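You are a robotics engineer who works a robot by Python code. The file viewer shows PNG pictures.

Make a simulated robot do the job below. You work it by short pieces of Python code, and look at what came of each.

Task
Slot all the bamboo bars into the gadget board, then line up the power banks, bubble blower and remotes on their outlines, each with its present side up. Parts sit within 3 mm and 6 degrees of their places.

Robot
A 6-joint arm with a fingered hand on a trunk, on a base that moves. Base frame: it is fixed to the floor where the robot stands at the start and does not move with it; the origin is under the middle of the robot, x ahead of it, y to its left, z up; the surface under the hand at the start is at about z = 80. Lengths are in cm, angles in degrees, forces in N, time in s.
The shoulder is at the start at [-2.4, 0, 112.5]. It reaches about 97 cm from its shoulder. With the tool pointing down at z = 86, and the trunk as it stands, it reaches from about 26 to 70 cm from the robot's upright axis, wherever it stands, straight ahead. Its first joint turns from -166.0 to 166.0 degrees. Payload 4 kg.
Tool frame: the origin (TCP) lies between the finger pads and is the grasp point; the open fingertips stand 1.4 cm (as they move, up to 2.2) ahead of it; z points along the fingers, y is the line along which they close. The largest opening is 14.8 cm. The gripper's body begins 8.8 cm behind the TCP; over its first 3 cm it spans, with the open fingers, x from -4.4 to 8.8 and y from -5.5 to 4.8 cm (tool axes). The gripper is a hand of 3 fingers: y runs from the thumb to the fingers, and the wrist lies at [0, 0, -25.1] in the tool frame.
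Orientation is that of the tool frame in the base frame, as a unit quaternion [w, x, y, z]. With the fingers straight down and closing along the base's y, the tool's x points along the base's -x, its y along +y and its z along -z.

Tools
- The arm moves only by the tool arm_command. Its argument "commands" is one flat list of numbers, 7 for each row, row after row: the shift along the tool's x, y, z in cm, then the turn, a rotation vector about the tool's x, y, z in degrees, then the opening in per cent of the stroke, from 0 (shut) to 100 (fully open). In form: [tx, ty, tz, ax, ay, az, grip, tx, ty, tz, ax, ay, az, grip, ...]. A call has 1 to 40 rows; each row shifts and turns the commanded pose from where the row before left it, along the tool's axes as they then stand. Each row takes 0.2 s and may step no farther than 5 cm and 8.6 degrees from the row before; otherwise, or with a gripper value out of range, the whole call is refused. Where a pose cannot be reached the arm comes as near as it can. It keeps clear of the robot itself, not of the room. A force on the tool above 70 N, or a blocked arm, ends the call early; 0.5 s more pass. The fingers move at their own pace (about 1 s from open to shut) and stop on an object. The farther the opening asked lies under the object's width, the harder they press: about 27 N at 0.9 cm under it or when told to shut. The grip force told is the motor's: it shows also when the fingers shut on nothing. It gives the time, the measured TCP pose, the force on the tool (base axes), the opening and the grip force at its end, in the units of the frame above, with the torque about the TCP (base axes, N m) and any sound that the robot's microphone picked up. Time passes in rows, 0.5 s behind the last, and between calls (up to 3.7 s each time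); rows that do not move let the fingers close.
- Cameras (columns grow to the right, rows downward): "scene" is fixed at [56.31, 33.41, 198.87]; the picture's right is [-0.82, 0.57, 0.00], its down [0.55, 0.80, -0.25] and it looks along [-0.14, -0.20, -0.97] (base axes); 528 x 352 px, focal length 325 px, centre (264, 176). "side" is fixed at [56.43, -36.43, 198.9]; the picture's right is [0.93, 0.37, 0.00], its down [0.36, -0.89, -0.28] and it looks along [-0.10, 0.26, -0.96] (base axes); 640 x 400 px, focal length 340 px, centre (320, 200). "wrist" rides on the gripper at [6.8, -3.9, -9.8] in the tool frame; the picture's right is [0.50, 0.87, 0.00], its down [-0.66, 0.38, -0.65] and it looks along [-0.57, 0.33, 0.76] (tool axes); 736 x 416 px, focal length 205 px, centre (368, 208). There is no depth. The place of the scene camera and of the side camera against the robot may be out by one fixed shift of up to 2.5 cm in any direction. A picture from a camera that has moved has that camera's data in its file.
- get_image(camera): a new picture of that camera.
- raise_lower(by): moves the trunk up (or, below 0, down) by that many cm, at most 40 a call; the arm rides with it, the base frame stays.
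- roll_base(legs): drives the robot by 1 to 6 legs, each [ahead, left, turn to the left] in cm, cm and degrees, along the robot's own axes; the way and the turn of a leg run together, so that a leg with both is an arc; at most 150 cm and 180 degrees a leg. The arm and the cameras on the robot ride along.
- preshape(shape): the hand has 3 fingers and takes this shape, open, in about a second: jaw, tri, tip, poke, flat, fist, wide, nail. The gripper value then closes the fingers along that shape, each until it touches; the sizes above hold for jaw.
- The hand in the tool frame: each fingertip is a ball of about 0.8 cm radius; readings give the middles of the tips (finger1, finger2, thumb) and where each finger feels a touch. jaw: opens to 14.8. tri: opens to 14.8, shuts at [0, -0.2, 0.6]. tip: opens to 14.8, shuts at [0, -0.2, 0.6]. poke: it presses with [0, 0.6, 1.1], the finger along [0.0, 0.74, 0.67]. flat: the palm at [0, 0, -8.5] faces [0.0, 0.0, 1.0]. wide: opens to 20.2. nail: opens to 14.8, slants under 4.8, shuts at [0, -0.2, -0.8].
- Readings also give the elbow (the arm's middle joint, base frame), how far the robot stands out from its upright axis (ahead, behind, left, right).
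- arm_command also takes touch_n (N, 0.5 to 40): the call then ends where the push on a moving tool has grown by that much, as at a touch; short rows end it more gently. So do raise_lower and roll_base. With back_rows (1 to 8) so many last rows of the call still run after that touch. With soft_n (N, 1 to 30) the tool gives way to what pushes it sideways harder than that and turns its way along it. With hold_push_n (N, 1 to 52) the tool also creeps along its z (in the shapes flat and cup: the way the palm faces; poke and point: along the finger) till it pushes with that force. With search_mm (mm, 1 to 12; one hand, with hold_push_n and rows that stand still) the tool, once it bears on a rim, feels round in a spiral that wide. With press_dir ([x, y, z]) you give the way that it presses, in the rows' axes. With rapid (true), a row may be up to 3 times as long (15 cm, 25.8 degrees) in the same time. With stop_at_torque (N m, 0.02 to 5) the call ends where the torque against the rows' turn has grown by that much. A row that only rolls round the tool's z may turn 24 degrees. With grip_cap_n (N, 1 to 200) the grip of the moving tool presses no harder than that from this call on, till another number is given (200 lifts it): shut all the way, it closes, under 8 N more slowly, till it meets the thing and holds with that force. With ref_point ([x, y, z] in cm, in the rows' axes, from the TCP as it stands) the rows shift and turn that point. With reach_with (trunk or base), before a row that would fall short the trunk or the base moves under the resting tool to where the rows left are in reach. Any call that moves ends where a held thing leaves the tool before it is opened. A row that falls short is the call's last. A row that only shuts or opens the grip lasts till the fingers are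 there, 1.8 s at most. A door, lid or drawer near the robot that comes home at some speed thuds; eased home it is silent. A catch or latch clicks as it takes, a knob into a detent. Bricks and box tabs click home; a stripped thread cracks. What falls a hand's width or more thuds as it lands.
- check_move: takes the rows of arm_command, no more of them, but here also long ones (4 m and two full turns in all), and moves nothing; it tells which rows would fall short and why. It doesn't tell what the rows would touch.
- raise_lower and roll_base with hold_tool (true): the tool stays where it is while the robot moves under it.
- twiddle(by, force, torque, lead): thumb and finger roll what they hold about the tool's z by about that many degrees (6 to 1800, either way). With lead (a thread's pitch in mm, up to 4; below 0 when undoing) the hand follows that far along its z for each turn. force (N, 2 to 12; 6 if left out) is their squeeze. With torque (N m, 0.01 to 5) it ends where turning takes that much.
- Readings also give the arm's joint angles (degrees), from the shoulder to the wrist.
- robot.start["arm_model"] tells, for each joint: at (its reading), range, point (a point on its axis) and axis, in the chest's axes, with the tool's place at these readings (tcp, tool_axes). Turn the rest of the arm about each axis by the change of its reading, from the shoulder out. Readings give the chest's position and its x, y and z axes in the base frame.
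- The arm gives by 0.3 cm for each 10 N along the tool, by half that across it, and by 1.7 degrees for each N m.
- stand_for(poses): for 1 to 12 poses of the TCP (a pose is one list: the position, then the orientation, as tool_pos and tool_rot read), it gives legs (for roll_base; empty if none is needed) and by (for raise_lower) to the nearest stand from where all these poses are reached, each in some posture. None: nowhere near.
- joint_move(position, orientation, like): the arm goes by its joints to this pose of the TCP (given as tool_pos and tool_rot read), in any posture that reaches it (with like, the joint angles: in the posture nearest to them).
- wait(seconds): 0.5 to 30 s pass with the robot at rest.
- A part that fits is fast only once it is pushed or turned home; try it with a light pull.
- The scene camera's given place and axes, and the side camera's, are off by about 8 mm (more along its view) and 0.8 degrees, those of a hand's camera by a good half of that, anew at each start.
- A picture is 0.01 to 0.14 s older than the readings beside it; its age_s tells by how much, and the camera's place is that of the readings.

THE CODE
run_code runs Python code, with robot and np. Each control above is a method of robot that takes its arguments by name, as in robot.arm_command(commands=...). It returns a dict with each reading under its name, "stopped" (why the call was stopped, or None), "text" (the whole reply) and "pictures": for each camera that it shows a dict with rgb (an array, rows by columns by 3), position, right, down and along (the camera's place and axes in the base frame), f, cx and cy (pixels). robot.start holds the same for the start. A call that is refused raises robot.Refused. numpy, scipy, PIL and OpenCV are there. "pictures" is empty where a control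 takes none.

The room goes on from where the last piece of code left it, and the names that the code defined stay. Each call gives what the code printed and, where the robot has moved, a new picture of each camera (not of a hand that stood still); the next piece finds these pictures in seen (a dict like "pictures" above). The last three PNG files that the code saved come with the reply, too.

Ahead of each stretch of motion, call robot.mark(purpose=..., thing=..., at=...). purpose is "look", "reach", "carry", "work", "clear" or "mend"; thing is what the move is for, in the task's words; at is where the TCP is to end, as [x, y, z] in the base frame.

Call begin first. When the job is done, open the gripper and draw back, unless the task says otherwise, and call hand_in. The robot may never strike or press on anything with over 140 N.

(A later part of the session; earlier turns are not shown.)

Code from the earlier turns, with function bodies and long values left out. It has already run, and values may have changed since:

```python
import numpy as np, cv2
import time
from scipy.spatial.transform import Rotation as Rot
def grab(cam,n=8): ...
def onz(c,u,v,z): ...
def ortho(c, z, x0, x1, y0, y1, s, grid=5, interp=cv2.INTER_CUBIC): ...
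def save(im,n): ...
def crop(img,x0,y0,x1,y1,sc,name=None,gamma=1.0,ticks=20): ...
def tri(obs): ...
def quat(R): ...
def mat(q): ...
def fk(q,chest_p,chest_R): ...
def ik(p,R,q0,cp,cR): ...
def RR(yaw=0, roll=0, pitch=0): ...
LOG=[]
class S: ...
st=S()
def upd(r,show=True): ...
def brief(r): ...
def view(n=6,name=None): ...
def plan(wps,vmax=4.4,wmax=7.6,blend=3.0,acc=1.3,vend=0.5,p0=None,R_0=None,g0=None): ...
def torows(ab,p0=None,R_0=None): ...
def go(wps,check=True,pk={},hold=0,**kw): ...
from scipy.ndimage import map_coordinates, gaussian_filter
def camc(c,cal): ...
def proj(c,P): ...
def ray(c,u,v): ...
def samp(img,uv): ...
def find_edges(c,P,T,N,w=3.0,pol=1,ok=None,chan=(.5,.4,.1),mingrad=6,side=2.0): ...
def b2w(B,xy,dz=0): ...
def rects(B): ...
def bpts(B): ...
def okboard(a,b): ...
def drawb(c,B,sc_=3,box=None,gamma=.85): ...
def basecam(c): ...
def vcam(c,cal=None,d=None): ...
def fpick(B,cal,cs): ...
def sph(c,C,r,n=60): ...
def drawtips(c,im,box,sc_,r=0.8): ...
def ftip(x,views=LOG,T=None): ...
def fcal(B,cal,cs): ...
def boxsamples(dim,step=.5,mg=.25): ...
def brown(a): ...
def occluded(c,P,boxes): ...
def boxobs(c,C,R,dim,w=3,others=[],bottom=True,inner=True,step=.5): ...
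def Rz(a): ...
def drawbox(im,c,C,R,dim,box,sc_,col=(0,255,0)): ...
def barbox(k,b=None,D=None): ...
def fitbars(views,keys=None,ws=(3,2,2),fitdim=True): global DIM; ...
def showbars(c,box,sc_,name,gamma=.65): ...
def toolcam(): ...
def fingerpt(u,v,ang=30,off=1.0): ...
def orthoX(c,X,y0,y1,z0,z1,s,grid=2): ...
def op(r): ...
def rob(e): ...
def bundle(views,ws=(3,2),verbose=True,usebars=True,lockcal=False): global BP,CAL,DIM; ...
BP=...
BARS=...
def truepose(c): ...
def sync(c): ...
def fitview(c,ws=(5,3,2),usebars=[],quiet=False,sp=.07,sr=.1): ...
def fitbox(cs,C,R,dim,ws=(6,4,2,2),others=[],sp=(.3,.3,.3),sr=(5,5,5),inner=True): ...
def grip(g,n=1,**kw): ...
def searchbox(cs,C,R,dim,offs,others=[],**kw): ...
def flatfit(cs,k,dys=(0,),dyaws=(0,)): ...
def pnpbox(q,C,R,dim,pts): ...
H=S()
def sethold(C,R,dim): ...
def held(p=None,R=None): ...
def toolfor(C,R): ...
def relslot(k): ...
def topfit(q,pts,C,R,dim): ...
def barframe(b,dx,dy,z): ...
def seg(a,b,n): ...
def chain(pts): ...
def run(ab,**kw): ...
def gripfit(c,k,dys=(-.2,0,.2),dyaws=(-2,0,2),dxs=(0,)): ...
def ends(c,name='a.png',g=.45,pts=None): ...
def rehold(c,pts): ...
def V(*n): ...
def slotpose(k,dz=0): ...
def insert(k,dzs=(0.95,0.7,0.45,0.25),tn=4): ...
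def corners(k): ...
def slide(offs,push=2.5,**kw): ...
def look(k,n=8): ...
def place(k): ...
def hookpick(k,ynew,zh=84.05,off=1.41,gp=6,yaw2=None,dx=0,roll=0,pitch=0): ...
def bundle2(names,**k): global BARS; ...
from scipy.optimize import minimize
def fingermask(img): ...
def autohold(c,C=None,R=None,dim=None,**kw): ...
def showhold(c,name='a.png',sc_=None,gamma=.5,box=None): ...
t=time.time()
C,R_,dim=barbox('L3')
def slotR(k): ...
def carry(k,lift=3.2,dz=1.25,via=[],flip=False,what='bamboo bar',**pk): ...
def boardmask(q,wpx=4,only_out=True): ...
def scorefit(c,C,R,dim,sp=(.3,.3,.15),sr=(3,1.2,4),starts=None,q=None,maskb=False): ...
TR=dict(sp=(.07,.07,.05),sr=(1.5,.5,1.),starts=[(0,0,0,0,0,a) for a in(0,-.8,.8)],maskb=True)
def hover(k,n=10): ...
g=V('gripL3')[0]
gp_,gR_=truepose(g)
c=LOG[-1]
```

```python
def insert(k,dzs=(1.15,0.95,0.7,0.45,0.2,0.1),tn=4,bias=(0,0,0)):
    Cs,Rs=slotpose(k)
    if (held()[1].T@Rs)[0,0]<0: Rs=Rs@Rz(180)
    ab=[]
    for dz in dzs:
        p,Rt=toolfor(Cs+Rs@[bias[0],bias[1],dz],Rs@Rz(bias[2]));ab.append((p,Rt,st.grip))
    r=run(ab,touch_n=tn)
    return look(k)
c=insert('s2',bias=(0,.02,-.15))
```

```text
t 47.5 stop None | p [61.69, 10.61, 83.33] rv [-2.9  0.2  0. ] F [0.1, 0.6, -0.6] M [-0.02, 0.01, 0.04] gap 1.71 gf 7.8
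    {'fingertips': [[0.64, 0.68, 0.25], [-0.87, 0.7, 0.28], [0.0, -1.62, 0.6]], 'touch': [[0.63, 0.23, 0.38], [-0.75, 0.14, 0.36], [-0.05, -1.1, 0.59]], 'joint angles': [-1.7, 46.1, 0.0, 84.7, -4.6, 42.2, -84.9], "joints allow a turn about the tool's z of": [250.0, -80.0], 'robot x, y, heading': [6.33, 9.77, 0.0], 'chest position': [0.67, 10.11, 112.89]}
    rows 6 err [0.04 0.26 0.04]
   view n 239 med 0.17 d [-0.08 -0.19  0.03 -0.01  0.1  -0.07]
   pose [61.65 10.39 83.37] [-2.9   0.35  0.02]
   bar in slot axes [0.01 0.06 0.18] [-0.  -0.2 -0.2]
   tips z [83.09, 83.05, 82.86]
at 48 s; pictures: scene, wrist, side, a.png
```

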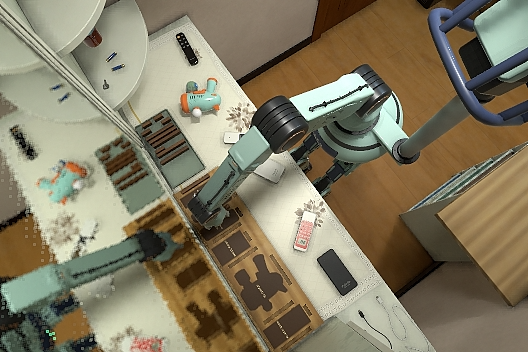

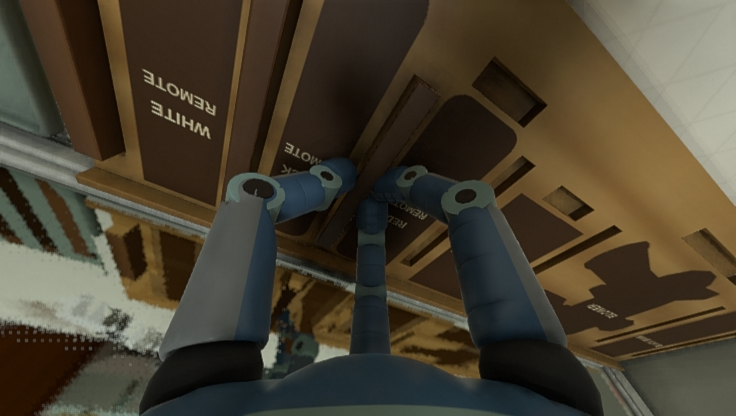

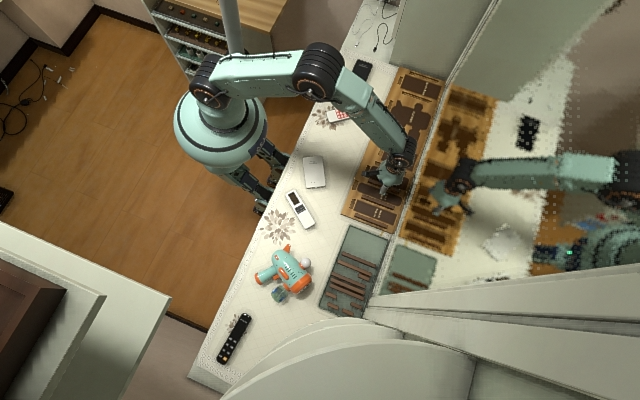

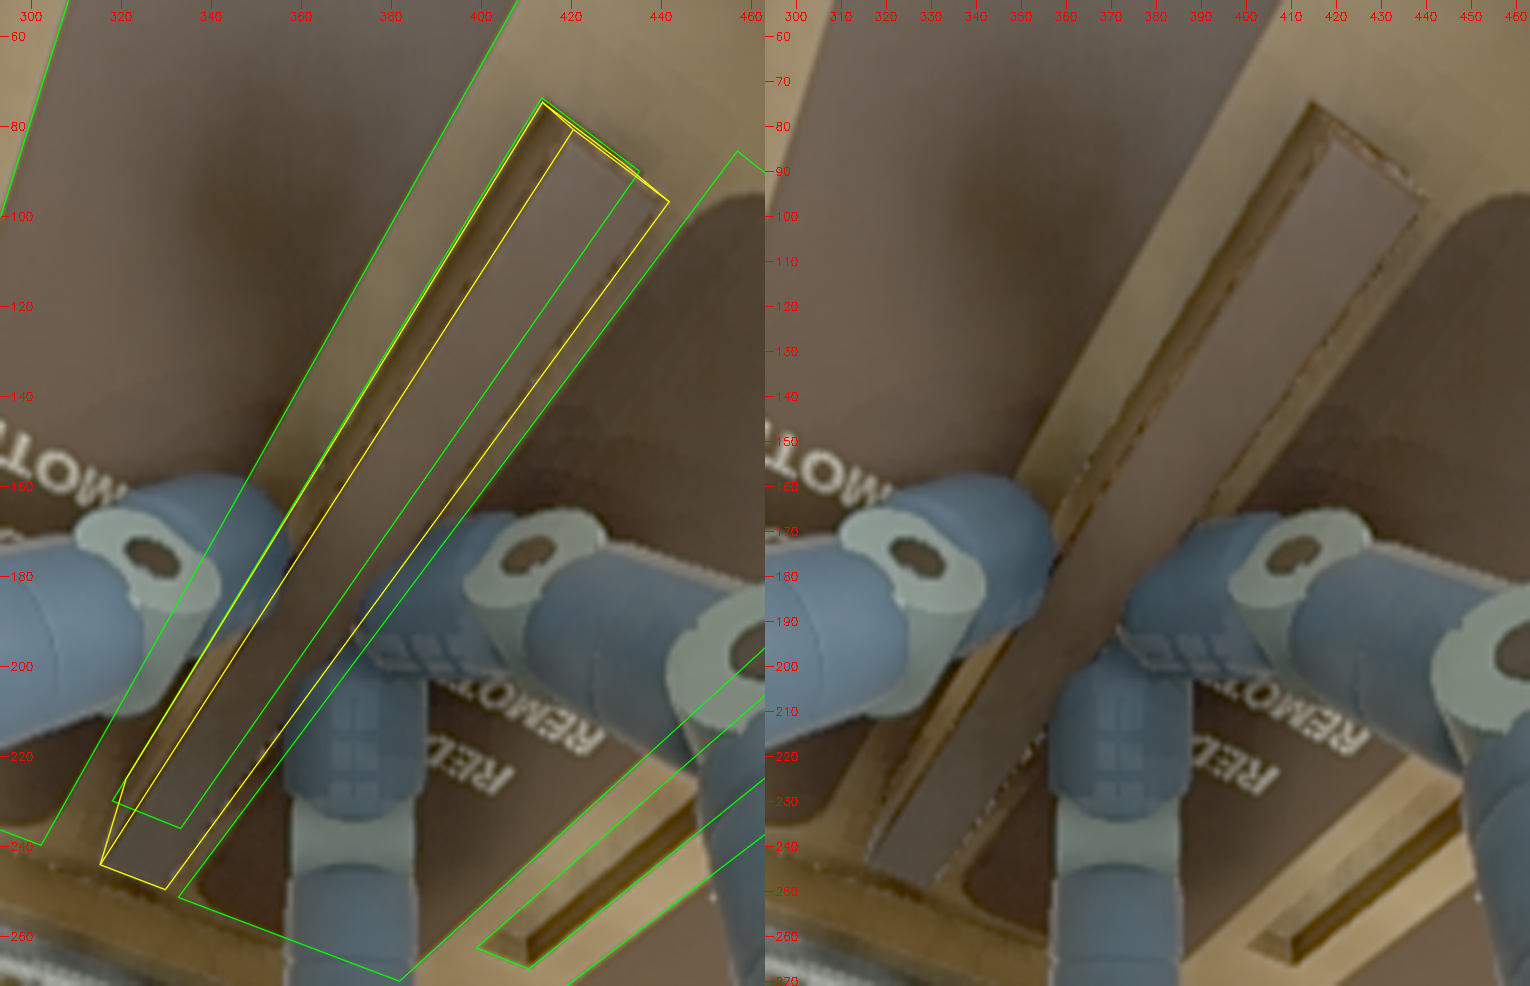

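```python
def release_to(k,nextk,hov,Rn,what,nextwhat,via=[],up=3.0,gopen=22,**pk):
    robot.mark(purpose='clear',thing=what,at=[float(x) for x in (st.p+[0,0,up]).round(1)])
    ab=[(st.p+[0,0,.05],st.R,gopen)];ab+=seg(ab[0],(st.p+[0,0,1.0],st.R,gopen),1)
    place(k)
    robot.mark(purpose='reach',thing=nextwhat,at=[float(x) for x in np.round(hov,1)])
    ab+=plan([(st.p+[0,0,up],None,gopen)]+via+[(hov+[0,0,1.7],Rn,22),(hov,Rn,22)],p0=ab[-1][0],R_0=st.R,g0=gopen,**dict(dict(blend=1.8),**pk))
    ab.append(ab[-1])
    t=robot.check_move(commands=torows(ab))['text']
    if not t.startswith('every row'): print(t);raise RuntimeError
    return run(ab)
def overbar(k):
    c=view(8,'over'+k);ub=[x for x in BARS if x!=k and abs(BARS[x][1]-BARS[k][1])<9];fitview(c,usebars=ub,sp=.1);sync(c);flatfit([vcam(c)],k,(0,),(0,))
    print([(st.p+st.R@t).round(2).tolist() for t in c['tips']]);showbars(c,(150,0,560,300),3,'a.png',gamma=.55);return c
b=BARS['L4']
r=release_to('s2','L4',barframe(b,0,1.35,84.8),RR(b[2]),'third long bamboo bar','fourth long bamboo bar')
c=overbar('L4')
```

```text
t 51.2 stop None | p [62.36, -16.42, 84.88] rv [-0.2  0.   0.2] F [0.6, 0.7, 0.4] M [-0.01, 0.0, -0.02] gap 3.29 gf 0.1
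    {'fingertips': [[2.08, 1.3, 0.59], [-2.03, 1.21, 0.59], [-0.02, -2.49, 0.54]], 'joint angles': [24.3, 53.6, 0.0, 66.4, 3.6, 53.0, -116.5], "joints allow a turn about the tool's z of": [280.0, -50.0], 'robot x, y, heading': [6.33, 9.77, 0.0], 'chest position': [0.67, 10.1, 112.89]}
    rows 14 err [0.14 0.23 0.08]
   view n 256 med 0.14 d [ 0.01 -0.07 -0.08  0.08  0.08  0.03]
   pose [ 62.32 -16.52  84.79] [-0.16  0.05  0.3 ]
   L4 [ 62.21 -17.95  -0.1 ] (80, 0.40981206880312915)
[[60.23, -15.23, 84.2], [64.34, -15.3, 84.19], [62.35, -19.01, 84.26]]
at 51 s; pictures: scene, wrist, side, a.png
```

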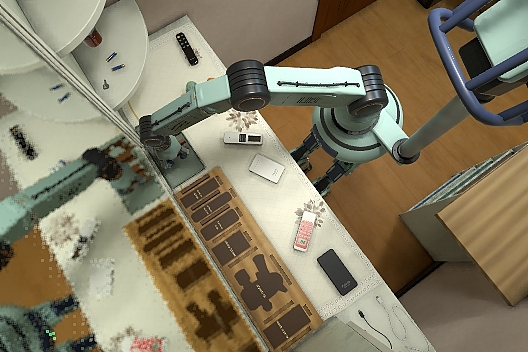

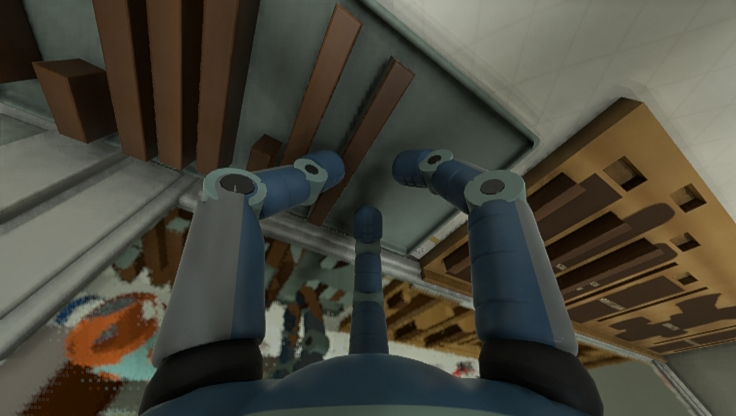

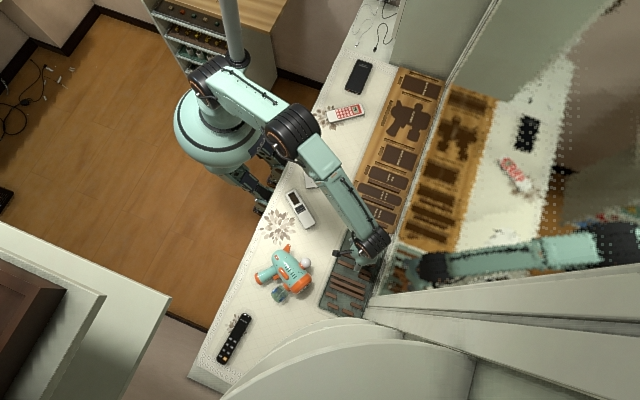

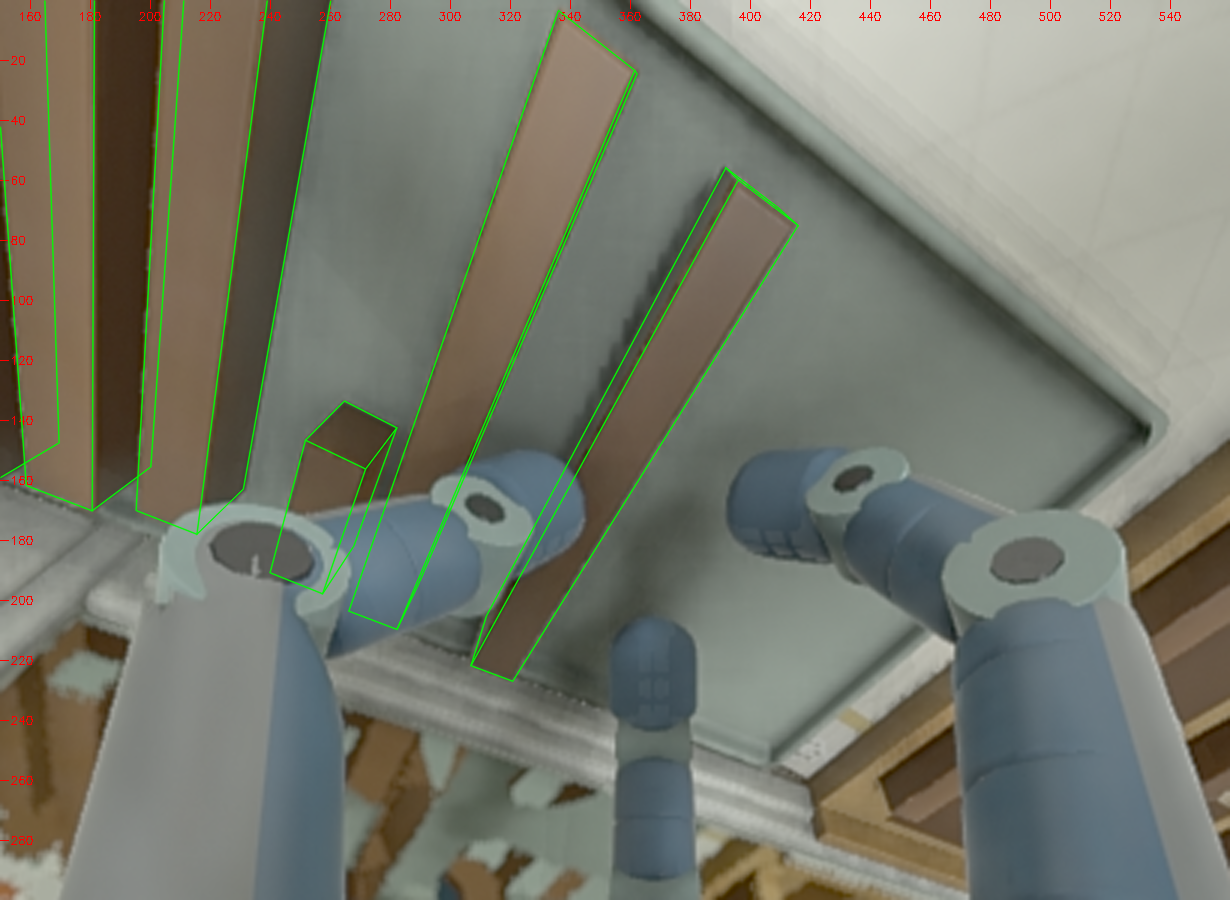

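```python
ZG=83.03
def gripped(k):
    c=view(8,'grip'+k);ub=[x for x in BARS if x!=k and abs(BARS[x][1]-BARS[k][1])<11];fitview(c,usebars=ub,sp=.1);sync(c)
    C,R_,dim=barbox(k);autohold(c,C+[.05,.15,.15],R_,dim);showhold(c);return c
r=hookpick('L4',-16.5,off=1.33)
c=gripped('L4')
```

```text
t 54.6 stop None | p [62.19, -15.9, 82.88] rv [-0.3  0.1 -0.2] F [-0.8, -0.2, 0.2] M [-0.01, -0.04, 0.03] gap 1.72 gf 7.7
    {'fingertips': [[0.57, 0.68, 0.28], [-0.71, 0.68, 0.26], [0.06, -1.75, 0.58]], 'touch': [[0.68, 0.17, 0.43], [-0.55, 0.27, 0.37], [-0.03, -1.07, 0.49]], 'joint angles': [23.8, 54.8, 0.0, 67.3, 3.6, 50.9, -115.6], "joints allow a turn about the tool's z of": [280.0, -50.0], 'robot x, y, heading': [6.33, 9.77, 0.0], 'chest position': [0.67, 10.11, 112.89]}
    rows 12 err [-0.02  0.1  -0.15]
   view n 249 med 0.12 d [-0.08 -0.13  0.05  0.12 -0.   -0.01]
   pose [ 62.14 -16.01  82.95] [-0.21  0.03 -0.24]
   scorefit [-0.12 -0.09 -0.07  4.07 -0.1  -0.42] score 0.687
   bar [ 62.13 -16.44  81.87] [ 4.1 -0.1 -0.5] tips in bar [[-0.56, 1.16, 0.72], [0.72, 1.17, 0.74], [-0.04, -1.28, 0.6]]
at 55 s; pictures: scene, wrist, side, a.png
```

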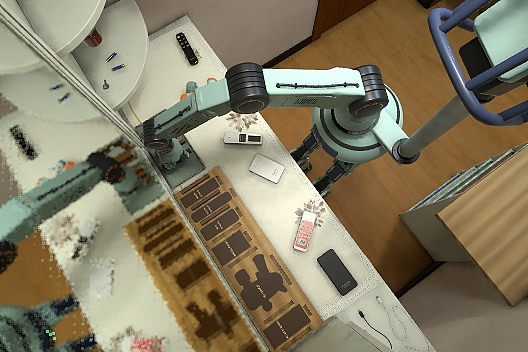

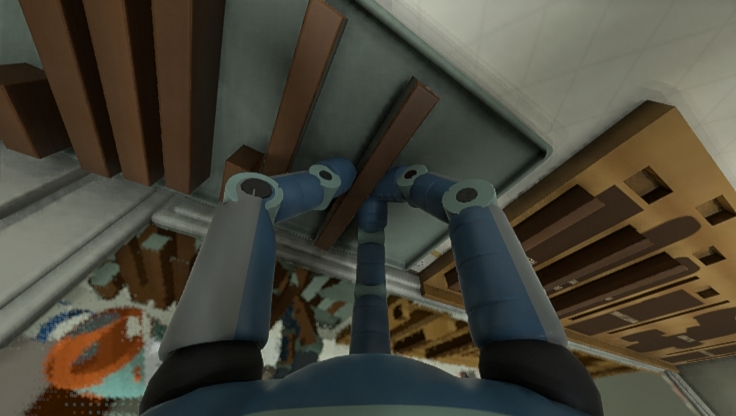

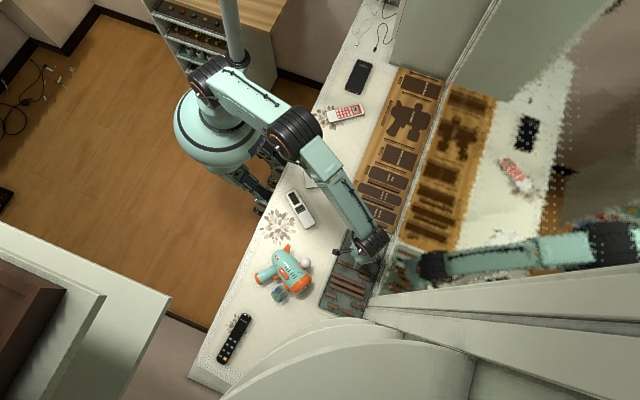

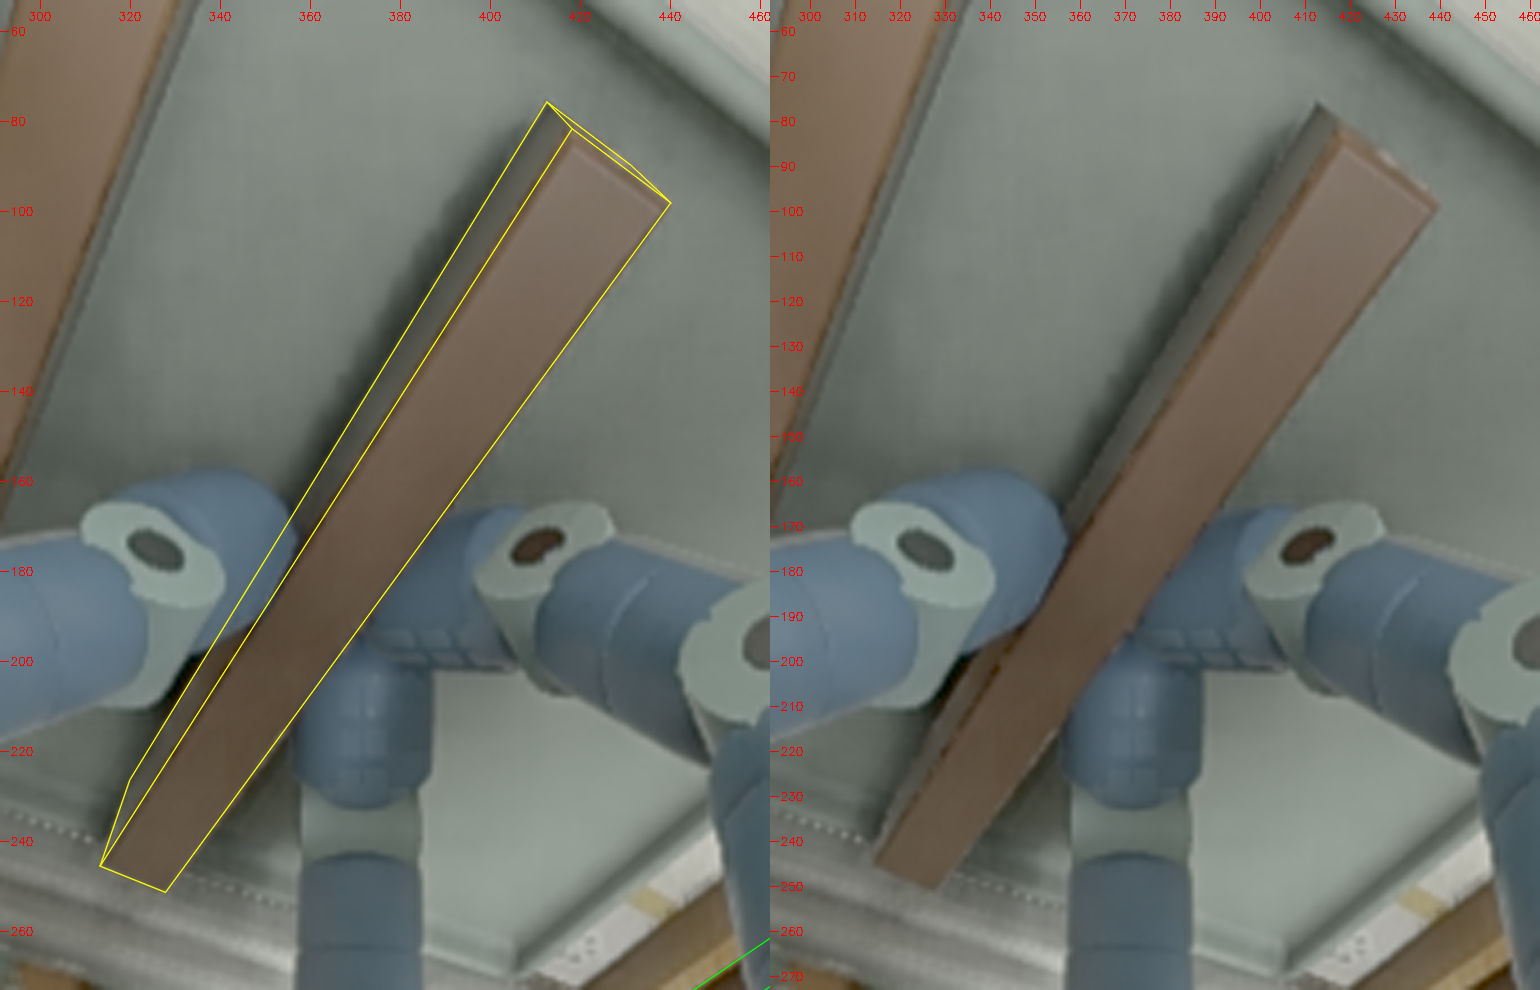

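```python
del BARS['L4']
c=carry('s3',what='fourth long bamboo bar')
```

```text
t 57.7 stop None | p [61.55, 18.2, 84.63] rv [-3.8 -0.1  0.1] F [0.2, -0.2, -0.1] M [0.0, -0.03, 0.02] gap 1.57 gf 7.8
    {'fingertips': [[0.57, 0.68, 0.28], [-0.68, 0.64, 0.22], [0.06, -1.75, 0.58]], 'touch': [[0.51, 0.23, 0.4], [-0.54, 0.26, 0.3], [0.1, -1.11, 0.41]], 'joint angles': [-9.7, 45.8, 0.0, 82.9, -7.2, 44.6, -75.4], "joints allow a turn about the tool's z of": [240.0, -90.0], 'robot x, y, heading': [6.33, 9.77, 0.0], 'chest position': [0.67, 10.11, 112.89]}
    rows 14 err [-0.04 -0.02  0.39] [ 0.5  -0.24 -0.04]
   view n 243 med 0.2 d [ 0.09 -0.15 -0.05  0.01  0.03 -0.11]
   pose [61.76 18.1  84.57] [-3.85 -0.03  0.06]
   scorefit [-0.02 -0.05  0.   -0.32 -0.45  0.14] score 0.639
   bar [61.74 17.55 83.52] [ 0.1 -0.6 -0.1] tips in bar [[-0.54, 1.2, 0.73], [0.71, 1.17, 0.78], [-0.02, -1.24, 0.59]]
   bar in slot axes [ 0.15 -0.16  1.58] [ 0.1 -0.6  0. ]
   bottom corners in slot axes (z over board) [[-5.82, -0.75, 0.72], [-5.82, 0.42, 0.72], [6.15, -0.74, 0.84], [6.14, 0.42, 0.84]]
at 58 s; pictures: scene, wrist, side, a.png
```

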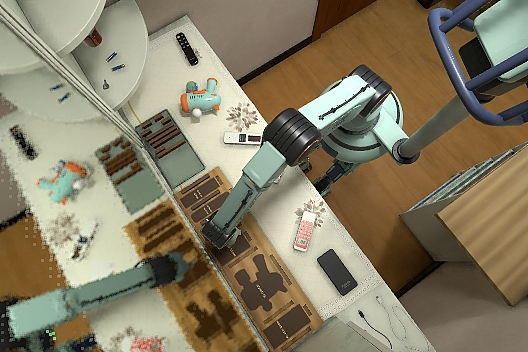

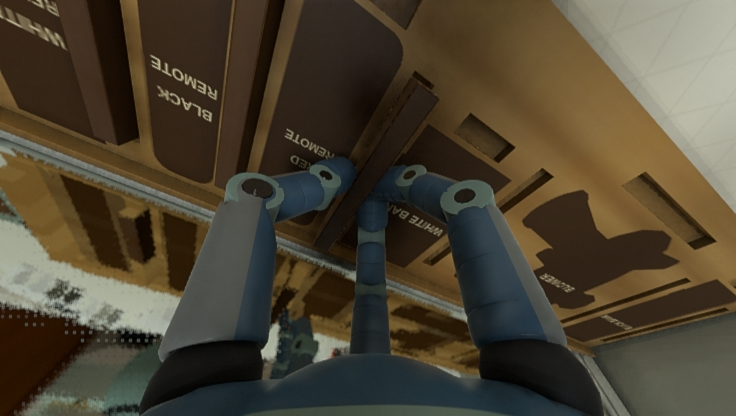

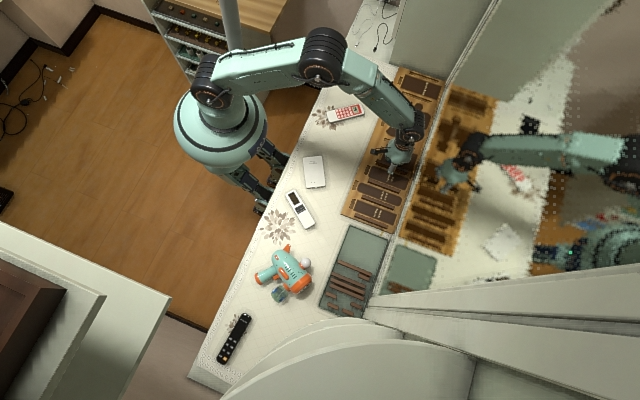

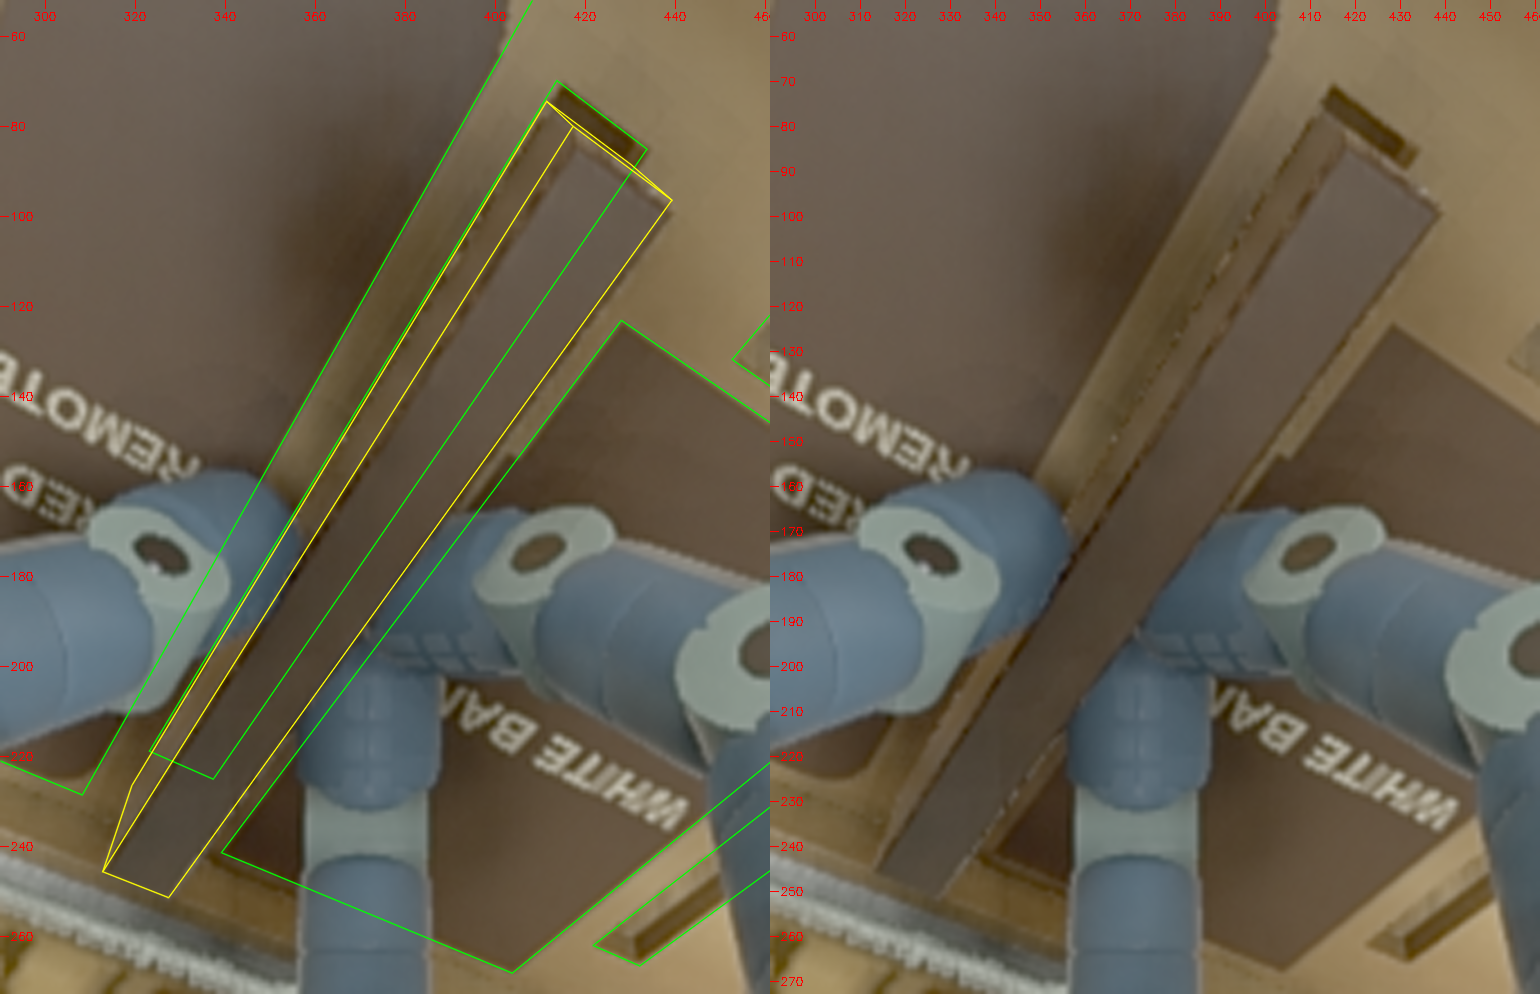

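```python
g=V('gripL4')[0];gp_,gR_=truepose(g)
H.t=gR_.T@(np.array([62.13,-16.44,81.87])-gp_);H.R=gR_.T@Rot.from_rotvec([4.1,-.1,-.5],degrees=True).as_matrix()
def hover(k,n=10):
    c=view(n,'over'+k);c['held']=[held()];fitview(c,sp=.1);sync(c);relslot(k);corners(k);showhold(c)
    return c
relslot('s3')
c=insert('s3',dzs=(1.3,1.05,.9,.65,.4,.2))
```

```text
bar in slot axes [ 0.17 -0.12  1.58] [ 0.5 -0.2 -0.1]
t 59.2 stop None | p [61.5, 18.4, 83.19] rv [-4.2  0.2  0.1] F [0.0, -0.5, 3.7] M [-0.05, 0.0, 0.01] gap 1.57 gf 7.8
    {'fingertips': [[0.57, 0.68, 0.28], [-0.68, 0.71, 0.26], [0.06, -1.75, 0.58]], 'touch': [[0.56, 0.17, 0.38], [-0.5, 0.22, 0.43], [0.06, -1.46, 0.81]], 'joint angles': [-9.9, 47.2, 0.0, 82.8, -7.9, 43.8, -74.5], "joints allow a turn about the tool's z of": [240.0, -90.0], 'robot x, y, heading': [6.33, 9.77, 0.0], 'chest position': [0.64, 10.11, 112.9]}
    rows 6 err [-0.1   0.17 -0.  ]
   view n 206 med 0.22 d [ 0.09 -0.21  0.04  0.01 -0.01 -0.05]
   pose [61.6  18.22 83.28] [-4.29  0.21  0.13]
   bar in slot axes [ 0.   -0.    0.29] [ 0.   0.1 -0. ]
   tips z [82.95, 82.97, 82.83]
at 59 s; pictures: scene, wrist, side, a.png
```

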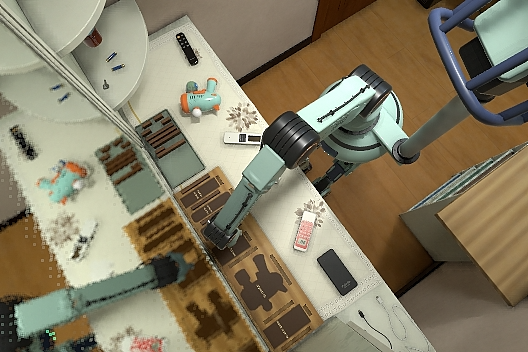

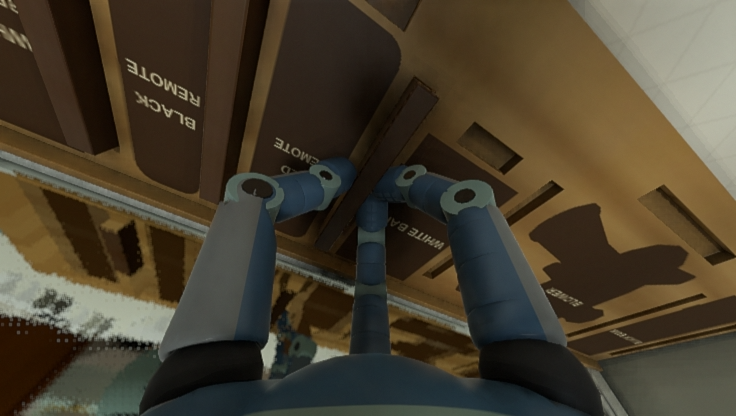

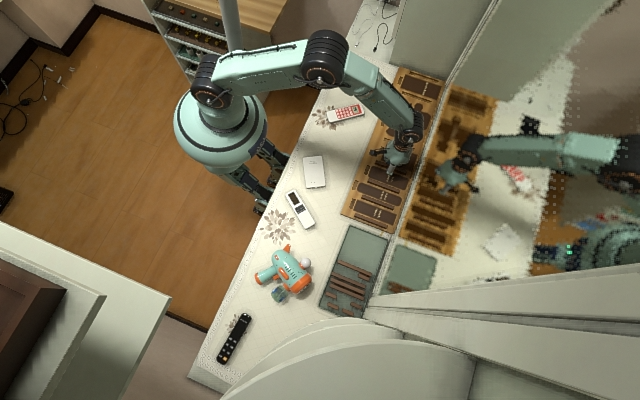

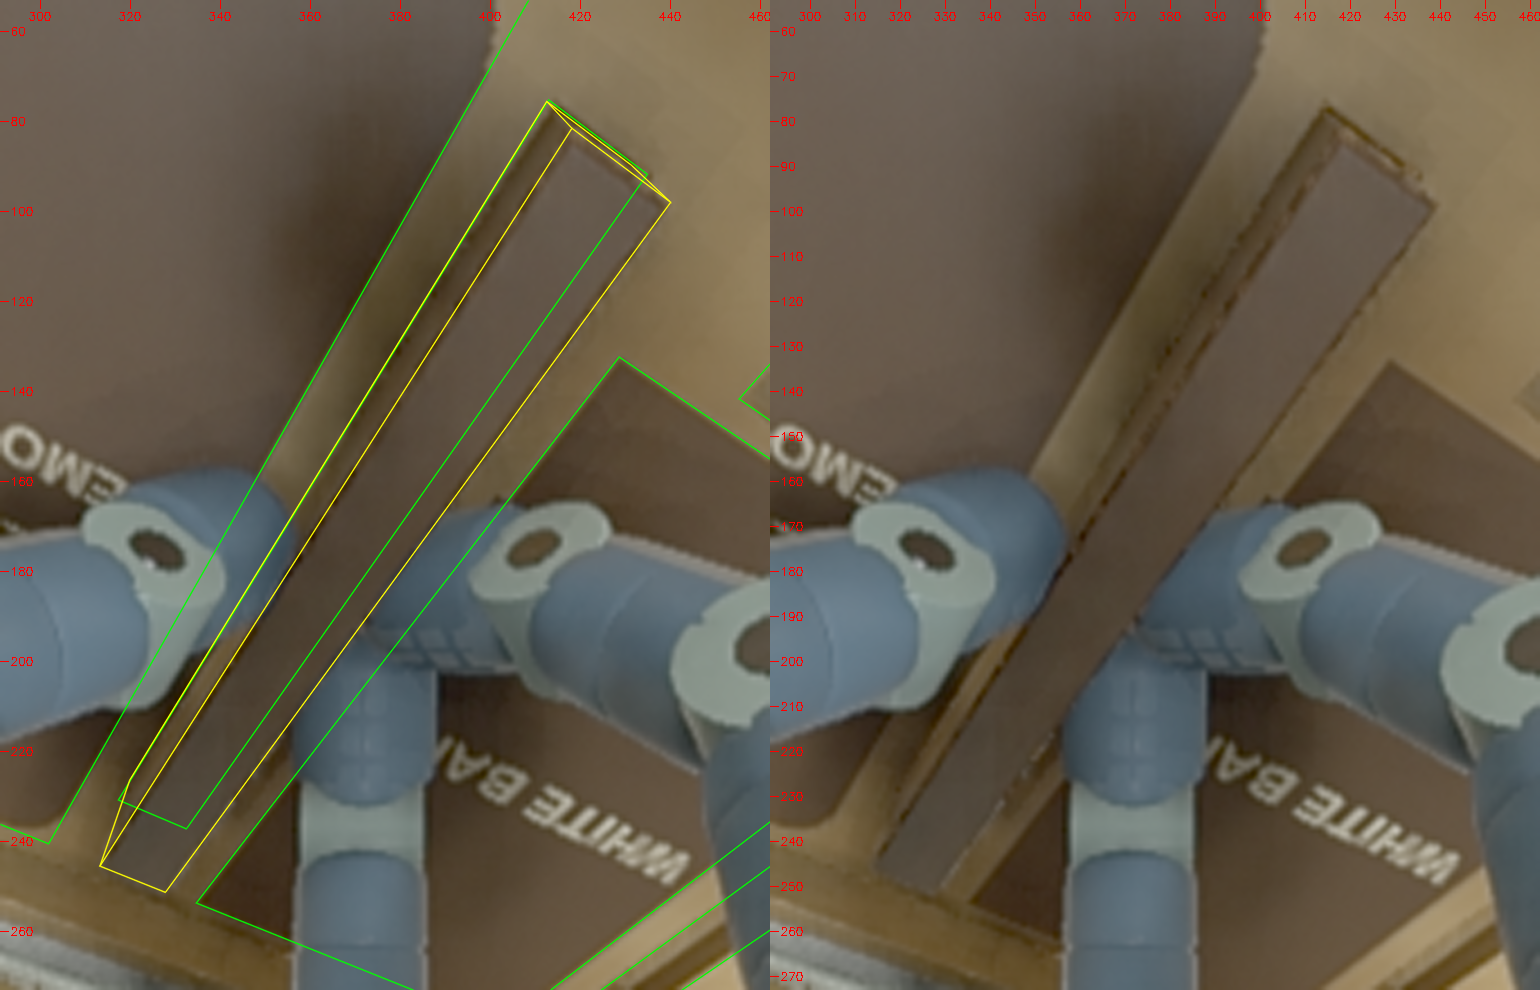

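```python
b=BARS['L5']
r=release_to('s3','L5',barframe(b,-.1,.6,84.8),RR(b[2]),'fourth long bamboo bar','fifth long bamboo bar')
c=overbar('L5')
```

```text
t 63.2 stop None | p [61.69, -20.36, 84.67] rv [-0.2  0.3 -0.3] F [-0.1, -0.3, -0.5] M [0.02, 0.01, 0.0] gap 3.12 gf 0.0
    {'fingertips': [[2.07, 1.19, 0.67], [-2.12, 1.24, 0.64], [0.0, -2.37, 0.53]], 'joint angles': [27.5, 55.9, 0.0, 62.0, 3.7, 55.5, -119.3], "joints allow a turn about the tool's z of": [290.0, -50.0], 'robot x, y, heading': [6.33, 9.77, 0.0], 'chest position': [0.67, 10.11, 112.89]}
    rows 16 err [-0.13  0.14 -0.13]
   view n 237 med 0.13 d [ 0.03 -0.05 -0.    0.   -0.04  0.05]
   pose [ 61.71 -20.37  84.72] [-0.28  0.27 -0.11]
   L5 [ 61.91 -21.06  -0.34] (89, 0.2106086119420336)
[[59.64, -19.18, 84.06], [63.83, -19.13, 84.07], [61.71, -22.74, 84.2]]
at 63 s; pictures: scene, wrist, side, a.png
```

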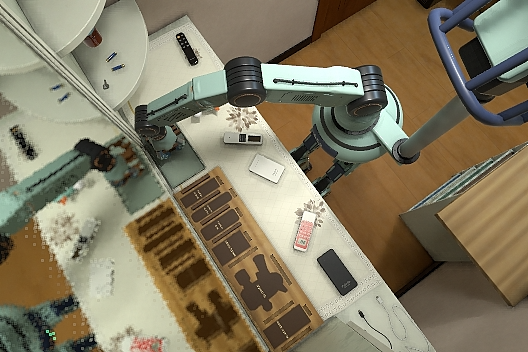

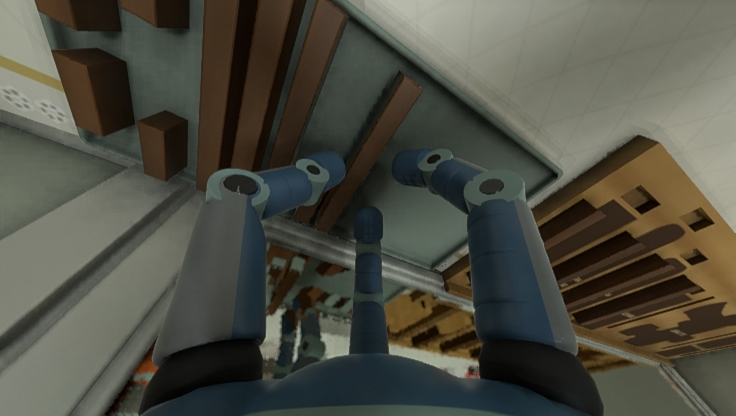

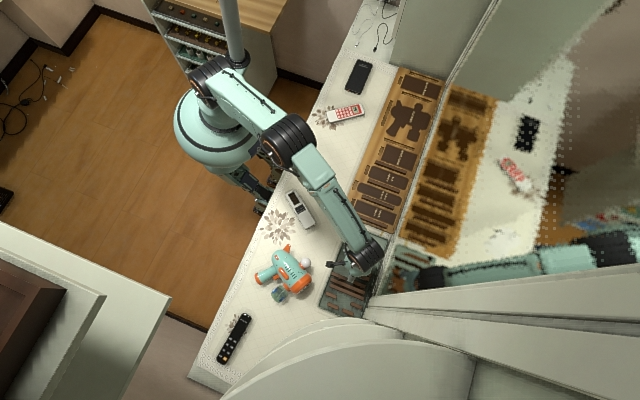

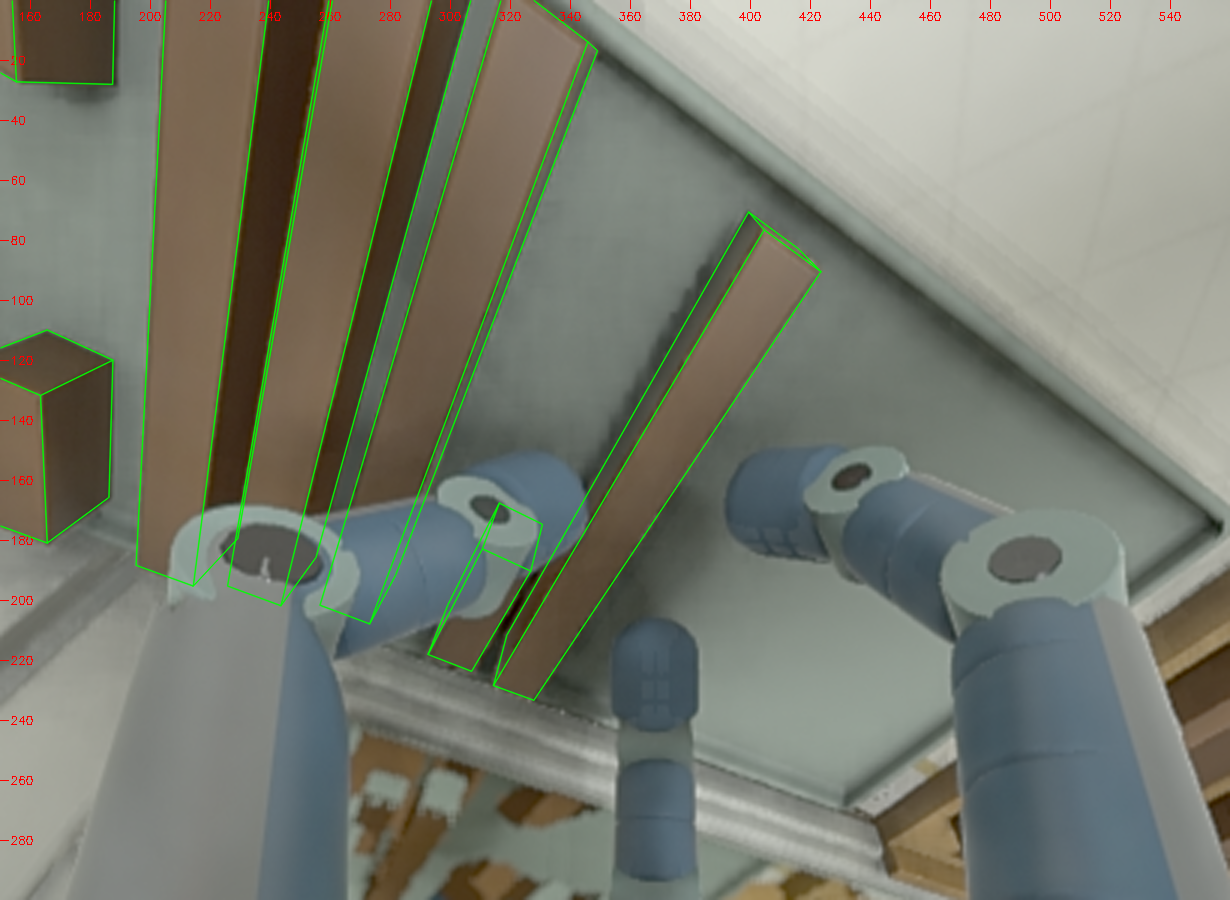

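```python
def pick(k,gp=6,dx=0,roll=0,pitch=0,z=None):
    b=BARS[k];R1=RR(b[2],roll,pitch);z=z or ZG
    ab=chain([(barframe(b,dx,.55,z+.5),R1,22,2),(barframe(b,dx,.52,z),None,22,2),(None,None,22,1),(None,None,gp,1)])
    return run(ab,touch_n=6,grip_cap_n=8)
r=pick('L5',dx=-.1)
c=gripped('L5')
```

```text
t 65.5 stop None | p [61.83, -20.4, 83.03] rv [ 0.1  0.  -0.8] F [0.0, 1.1, -0.3] M [-0.02, 0.02, -0.03] gap 1.61 gf 8.2
    {'mean force': [0.09, 0.0, 0.09], 'fingertips': [[1.06, 0.76, 0.45], [-1.13, 0.86, 0.47], [-0.11, -1.79, 0.62]], 'touch': [[1.1, 0.21, 0.45], [-1.26, 0.12, 0.5], [-0.03, -1.1, 0.61]], 'joint angles': [27.6, 57.9, 0.0, 60.9, 4.4, 54.6, -119.3], "joints allow a turn about the tool's z of": [290.0, -50.0], 'robot x, y, heading': [6.33, 9.77, 0.0], 'chest position': [0.67, 10.11, 112.89]}
    rows 6 err [0.02 0.14 0.  ]
   view n 235 med 0.17 d [ 0.03 -0.13 -0.    0.04 -0.01  0.05]
   pose [ 61.89 -20.5   83.07] [ 0.1  -0.03 -0.63]
   scorefit [-0.09  0.03 -0.12 -0.33 -0.39 -0.87] score 0.702
   bar [ 61.87 -20.88  81.81] [-0.3 -0.4 -1.2] tips in bar [[-1.05, 1.12, 0.82], [1.14, 1.25, 0.79], [0.14, -1.41, 0.63]]
at 65 s; pictures: scene, wrist, side, a.png
```

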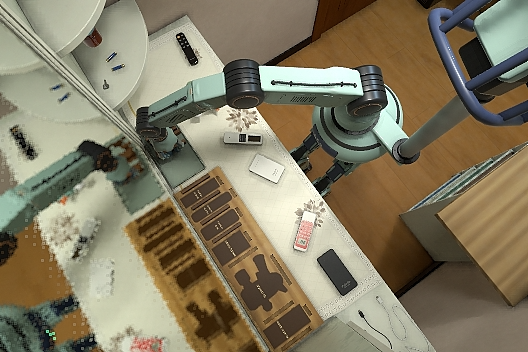

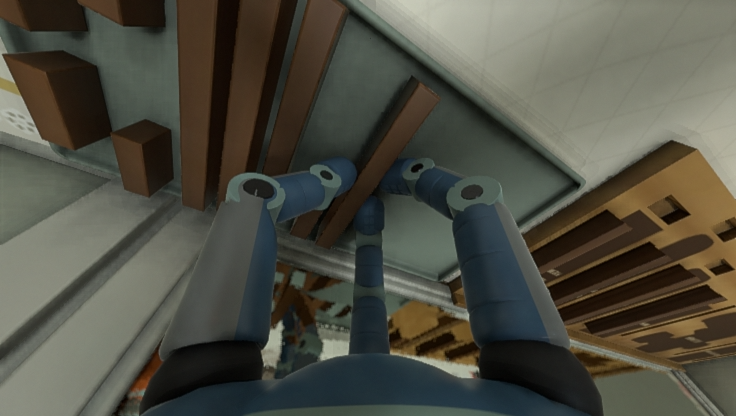

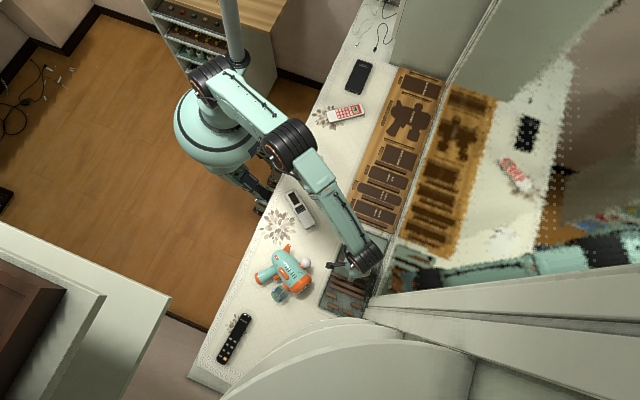

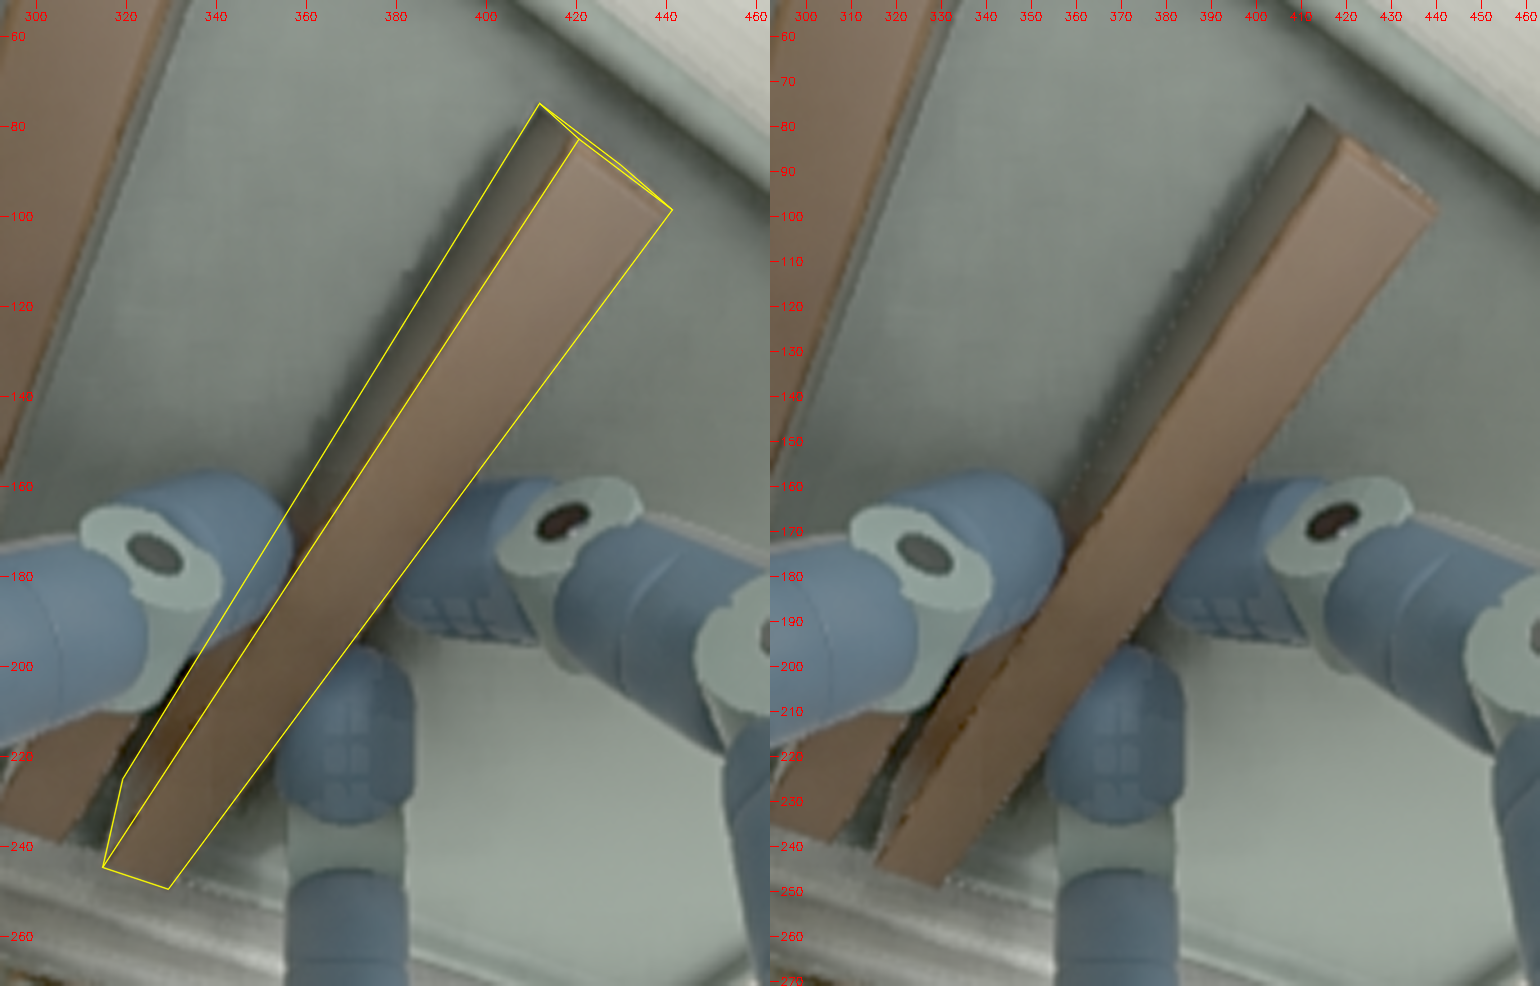

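```python
del BARS['L5']
c=carry('s4',what='fifth long bamboo bar');ends(c,'b.png')
```

```text
t 69.1 stop None | p [61.59, 28.53, 84.4] rv [0.5 0.1 0.1] F [0.7, -0.7, 0.2] M [0.02, -0.04, 0.04] gap 1.49 gf 7.7
    {'fingertips': [[0.74, 0.76, 0.2], [-0.73, 0.66, 0.32], [-0.04, -1.61, 0.54]], 'touch': [[0.52, 0.28, 0.47], [-0.58, 0.31, 0.47], [0.02, -1.0, 0.6]], 'joint angles': [-17.5, 48.6, 0.0, 77.6, -2.5, 46.7, -71.1], "joints allow a turn about the tool's z of": [240.0, -100.0], 'robot x, y, heading': [6.33, 9.77, 0.0], 'chest position': [0.67, 10.12, 112.89]}
    rows 17 err [-0.03  0.02 -0.06] [ 0.03 -0.25 -0.35]
   view n 186 med 0.21 d [ 0.09 -0.29 -0.03  0.04  0.05 -0.05]
   pose [61.68 28.28 84.39] [0.42 0.15 0.19]
   bar in slot axes [ 0.06 -0.23  1.18] [-0.  -0.2 -0.3]
   bottom corners in slot axes (z over board) [[-5.92, -0.78, 0.36], [-5.92, 0.38, 0.36], [6.04, -0.84, 0.4], [6.04, 0.32, 0.4]]
at 69 s; pictures: scene, wrist, side, a.png, b.png
```

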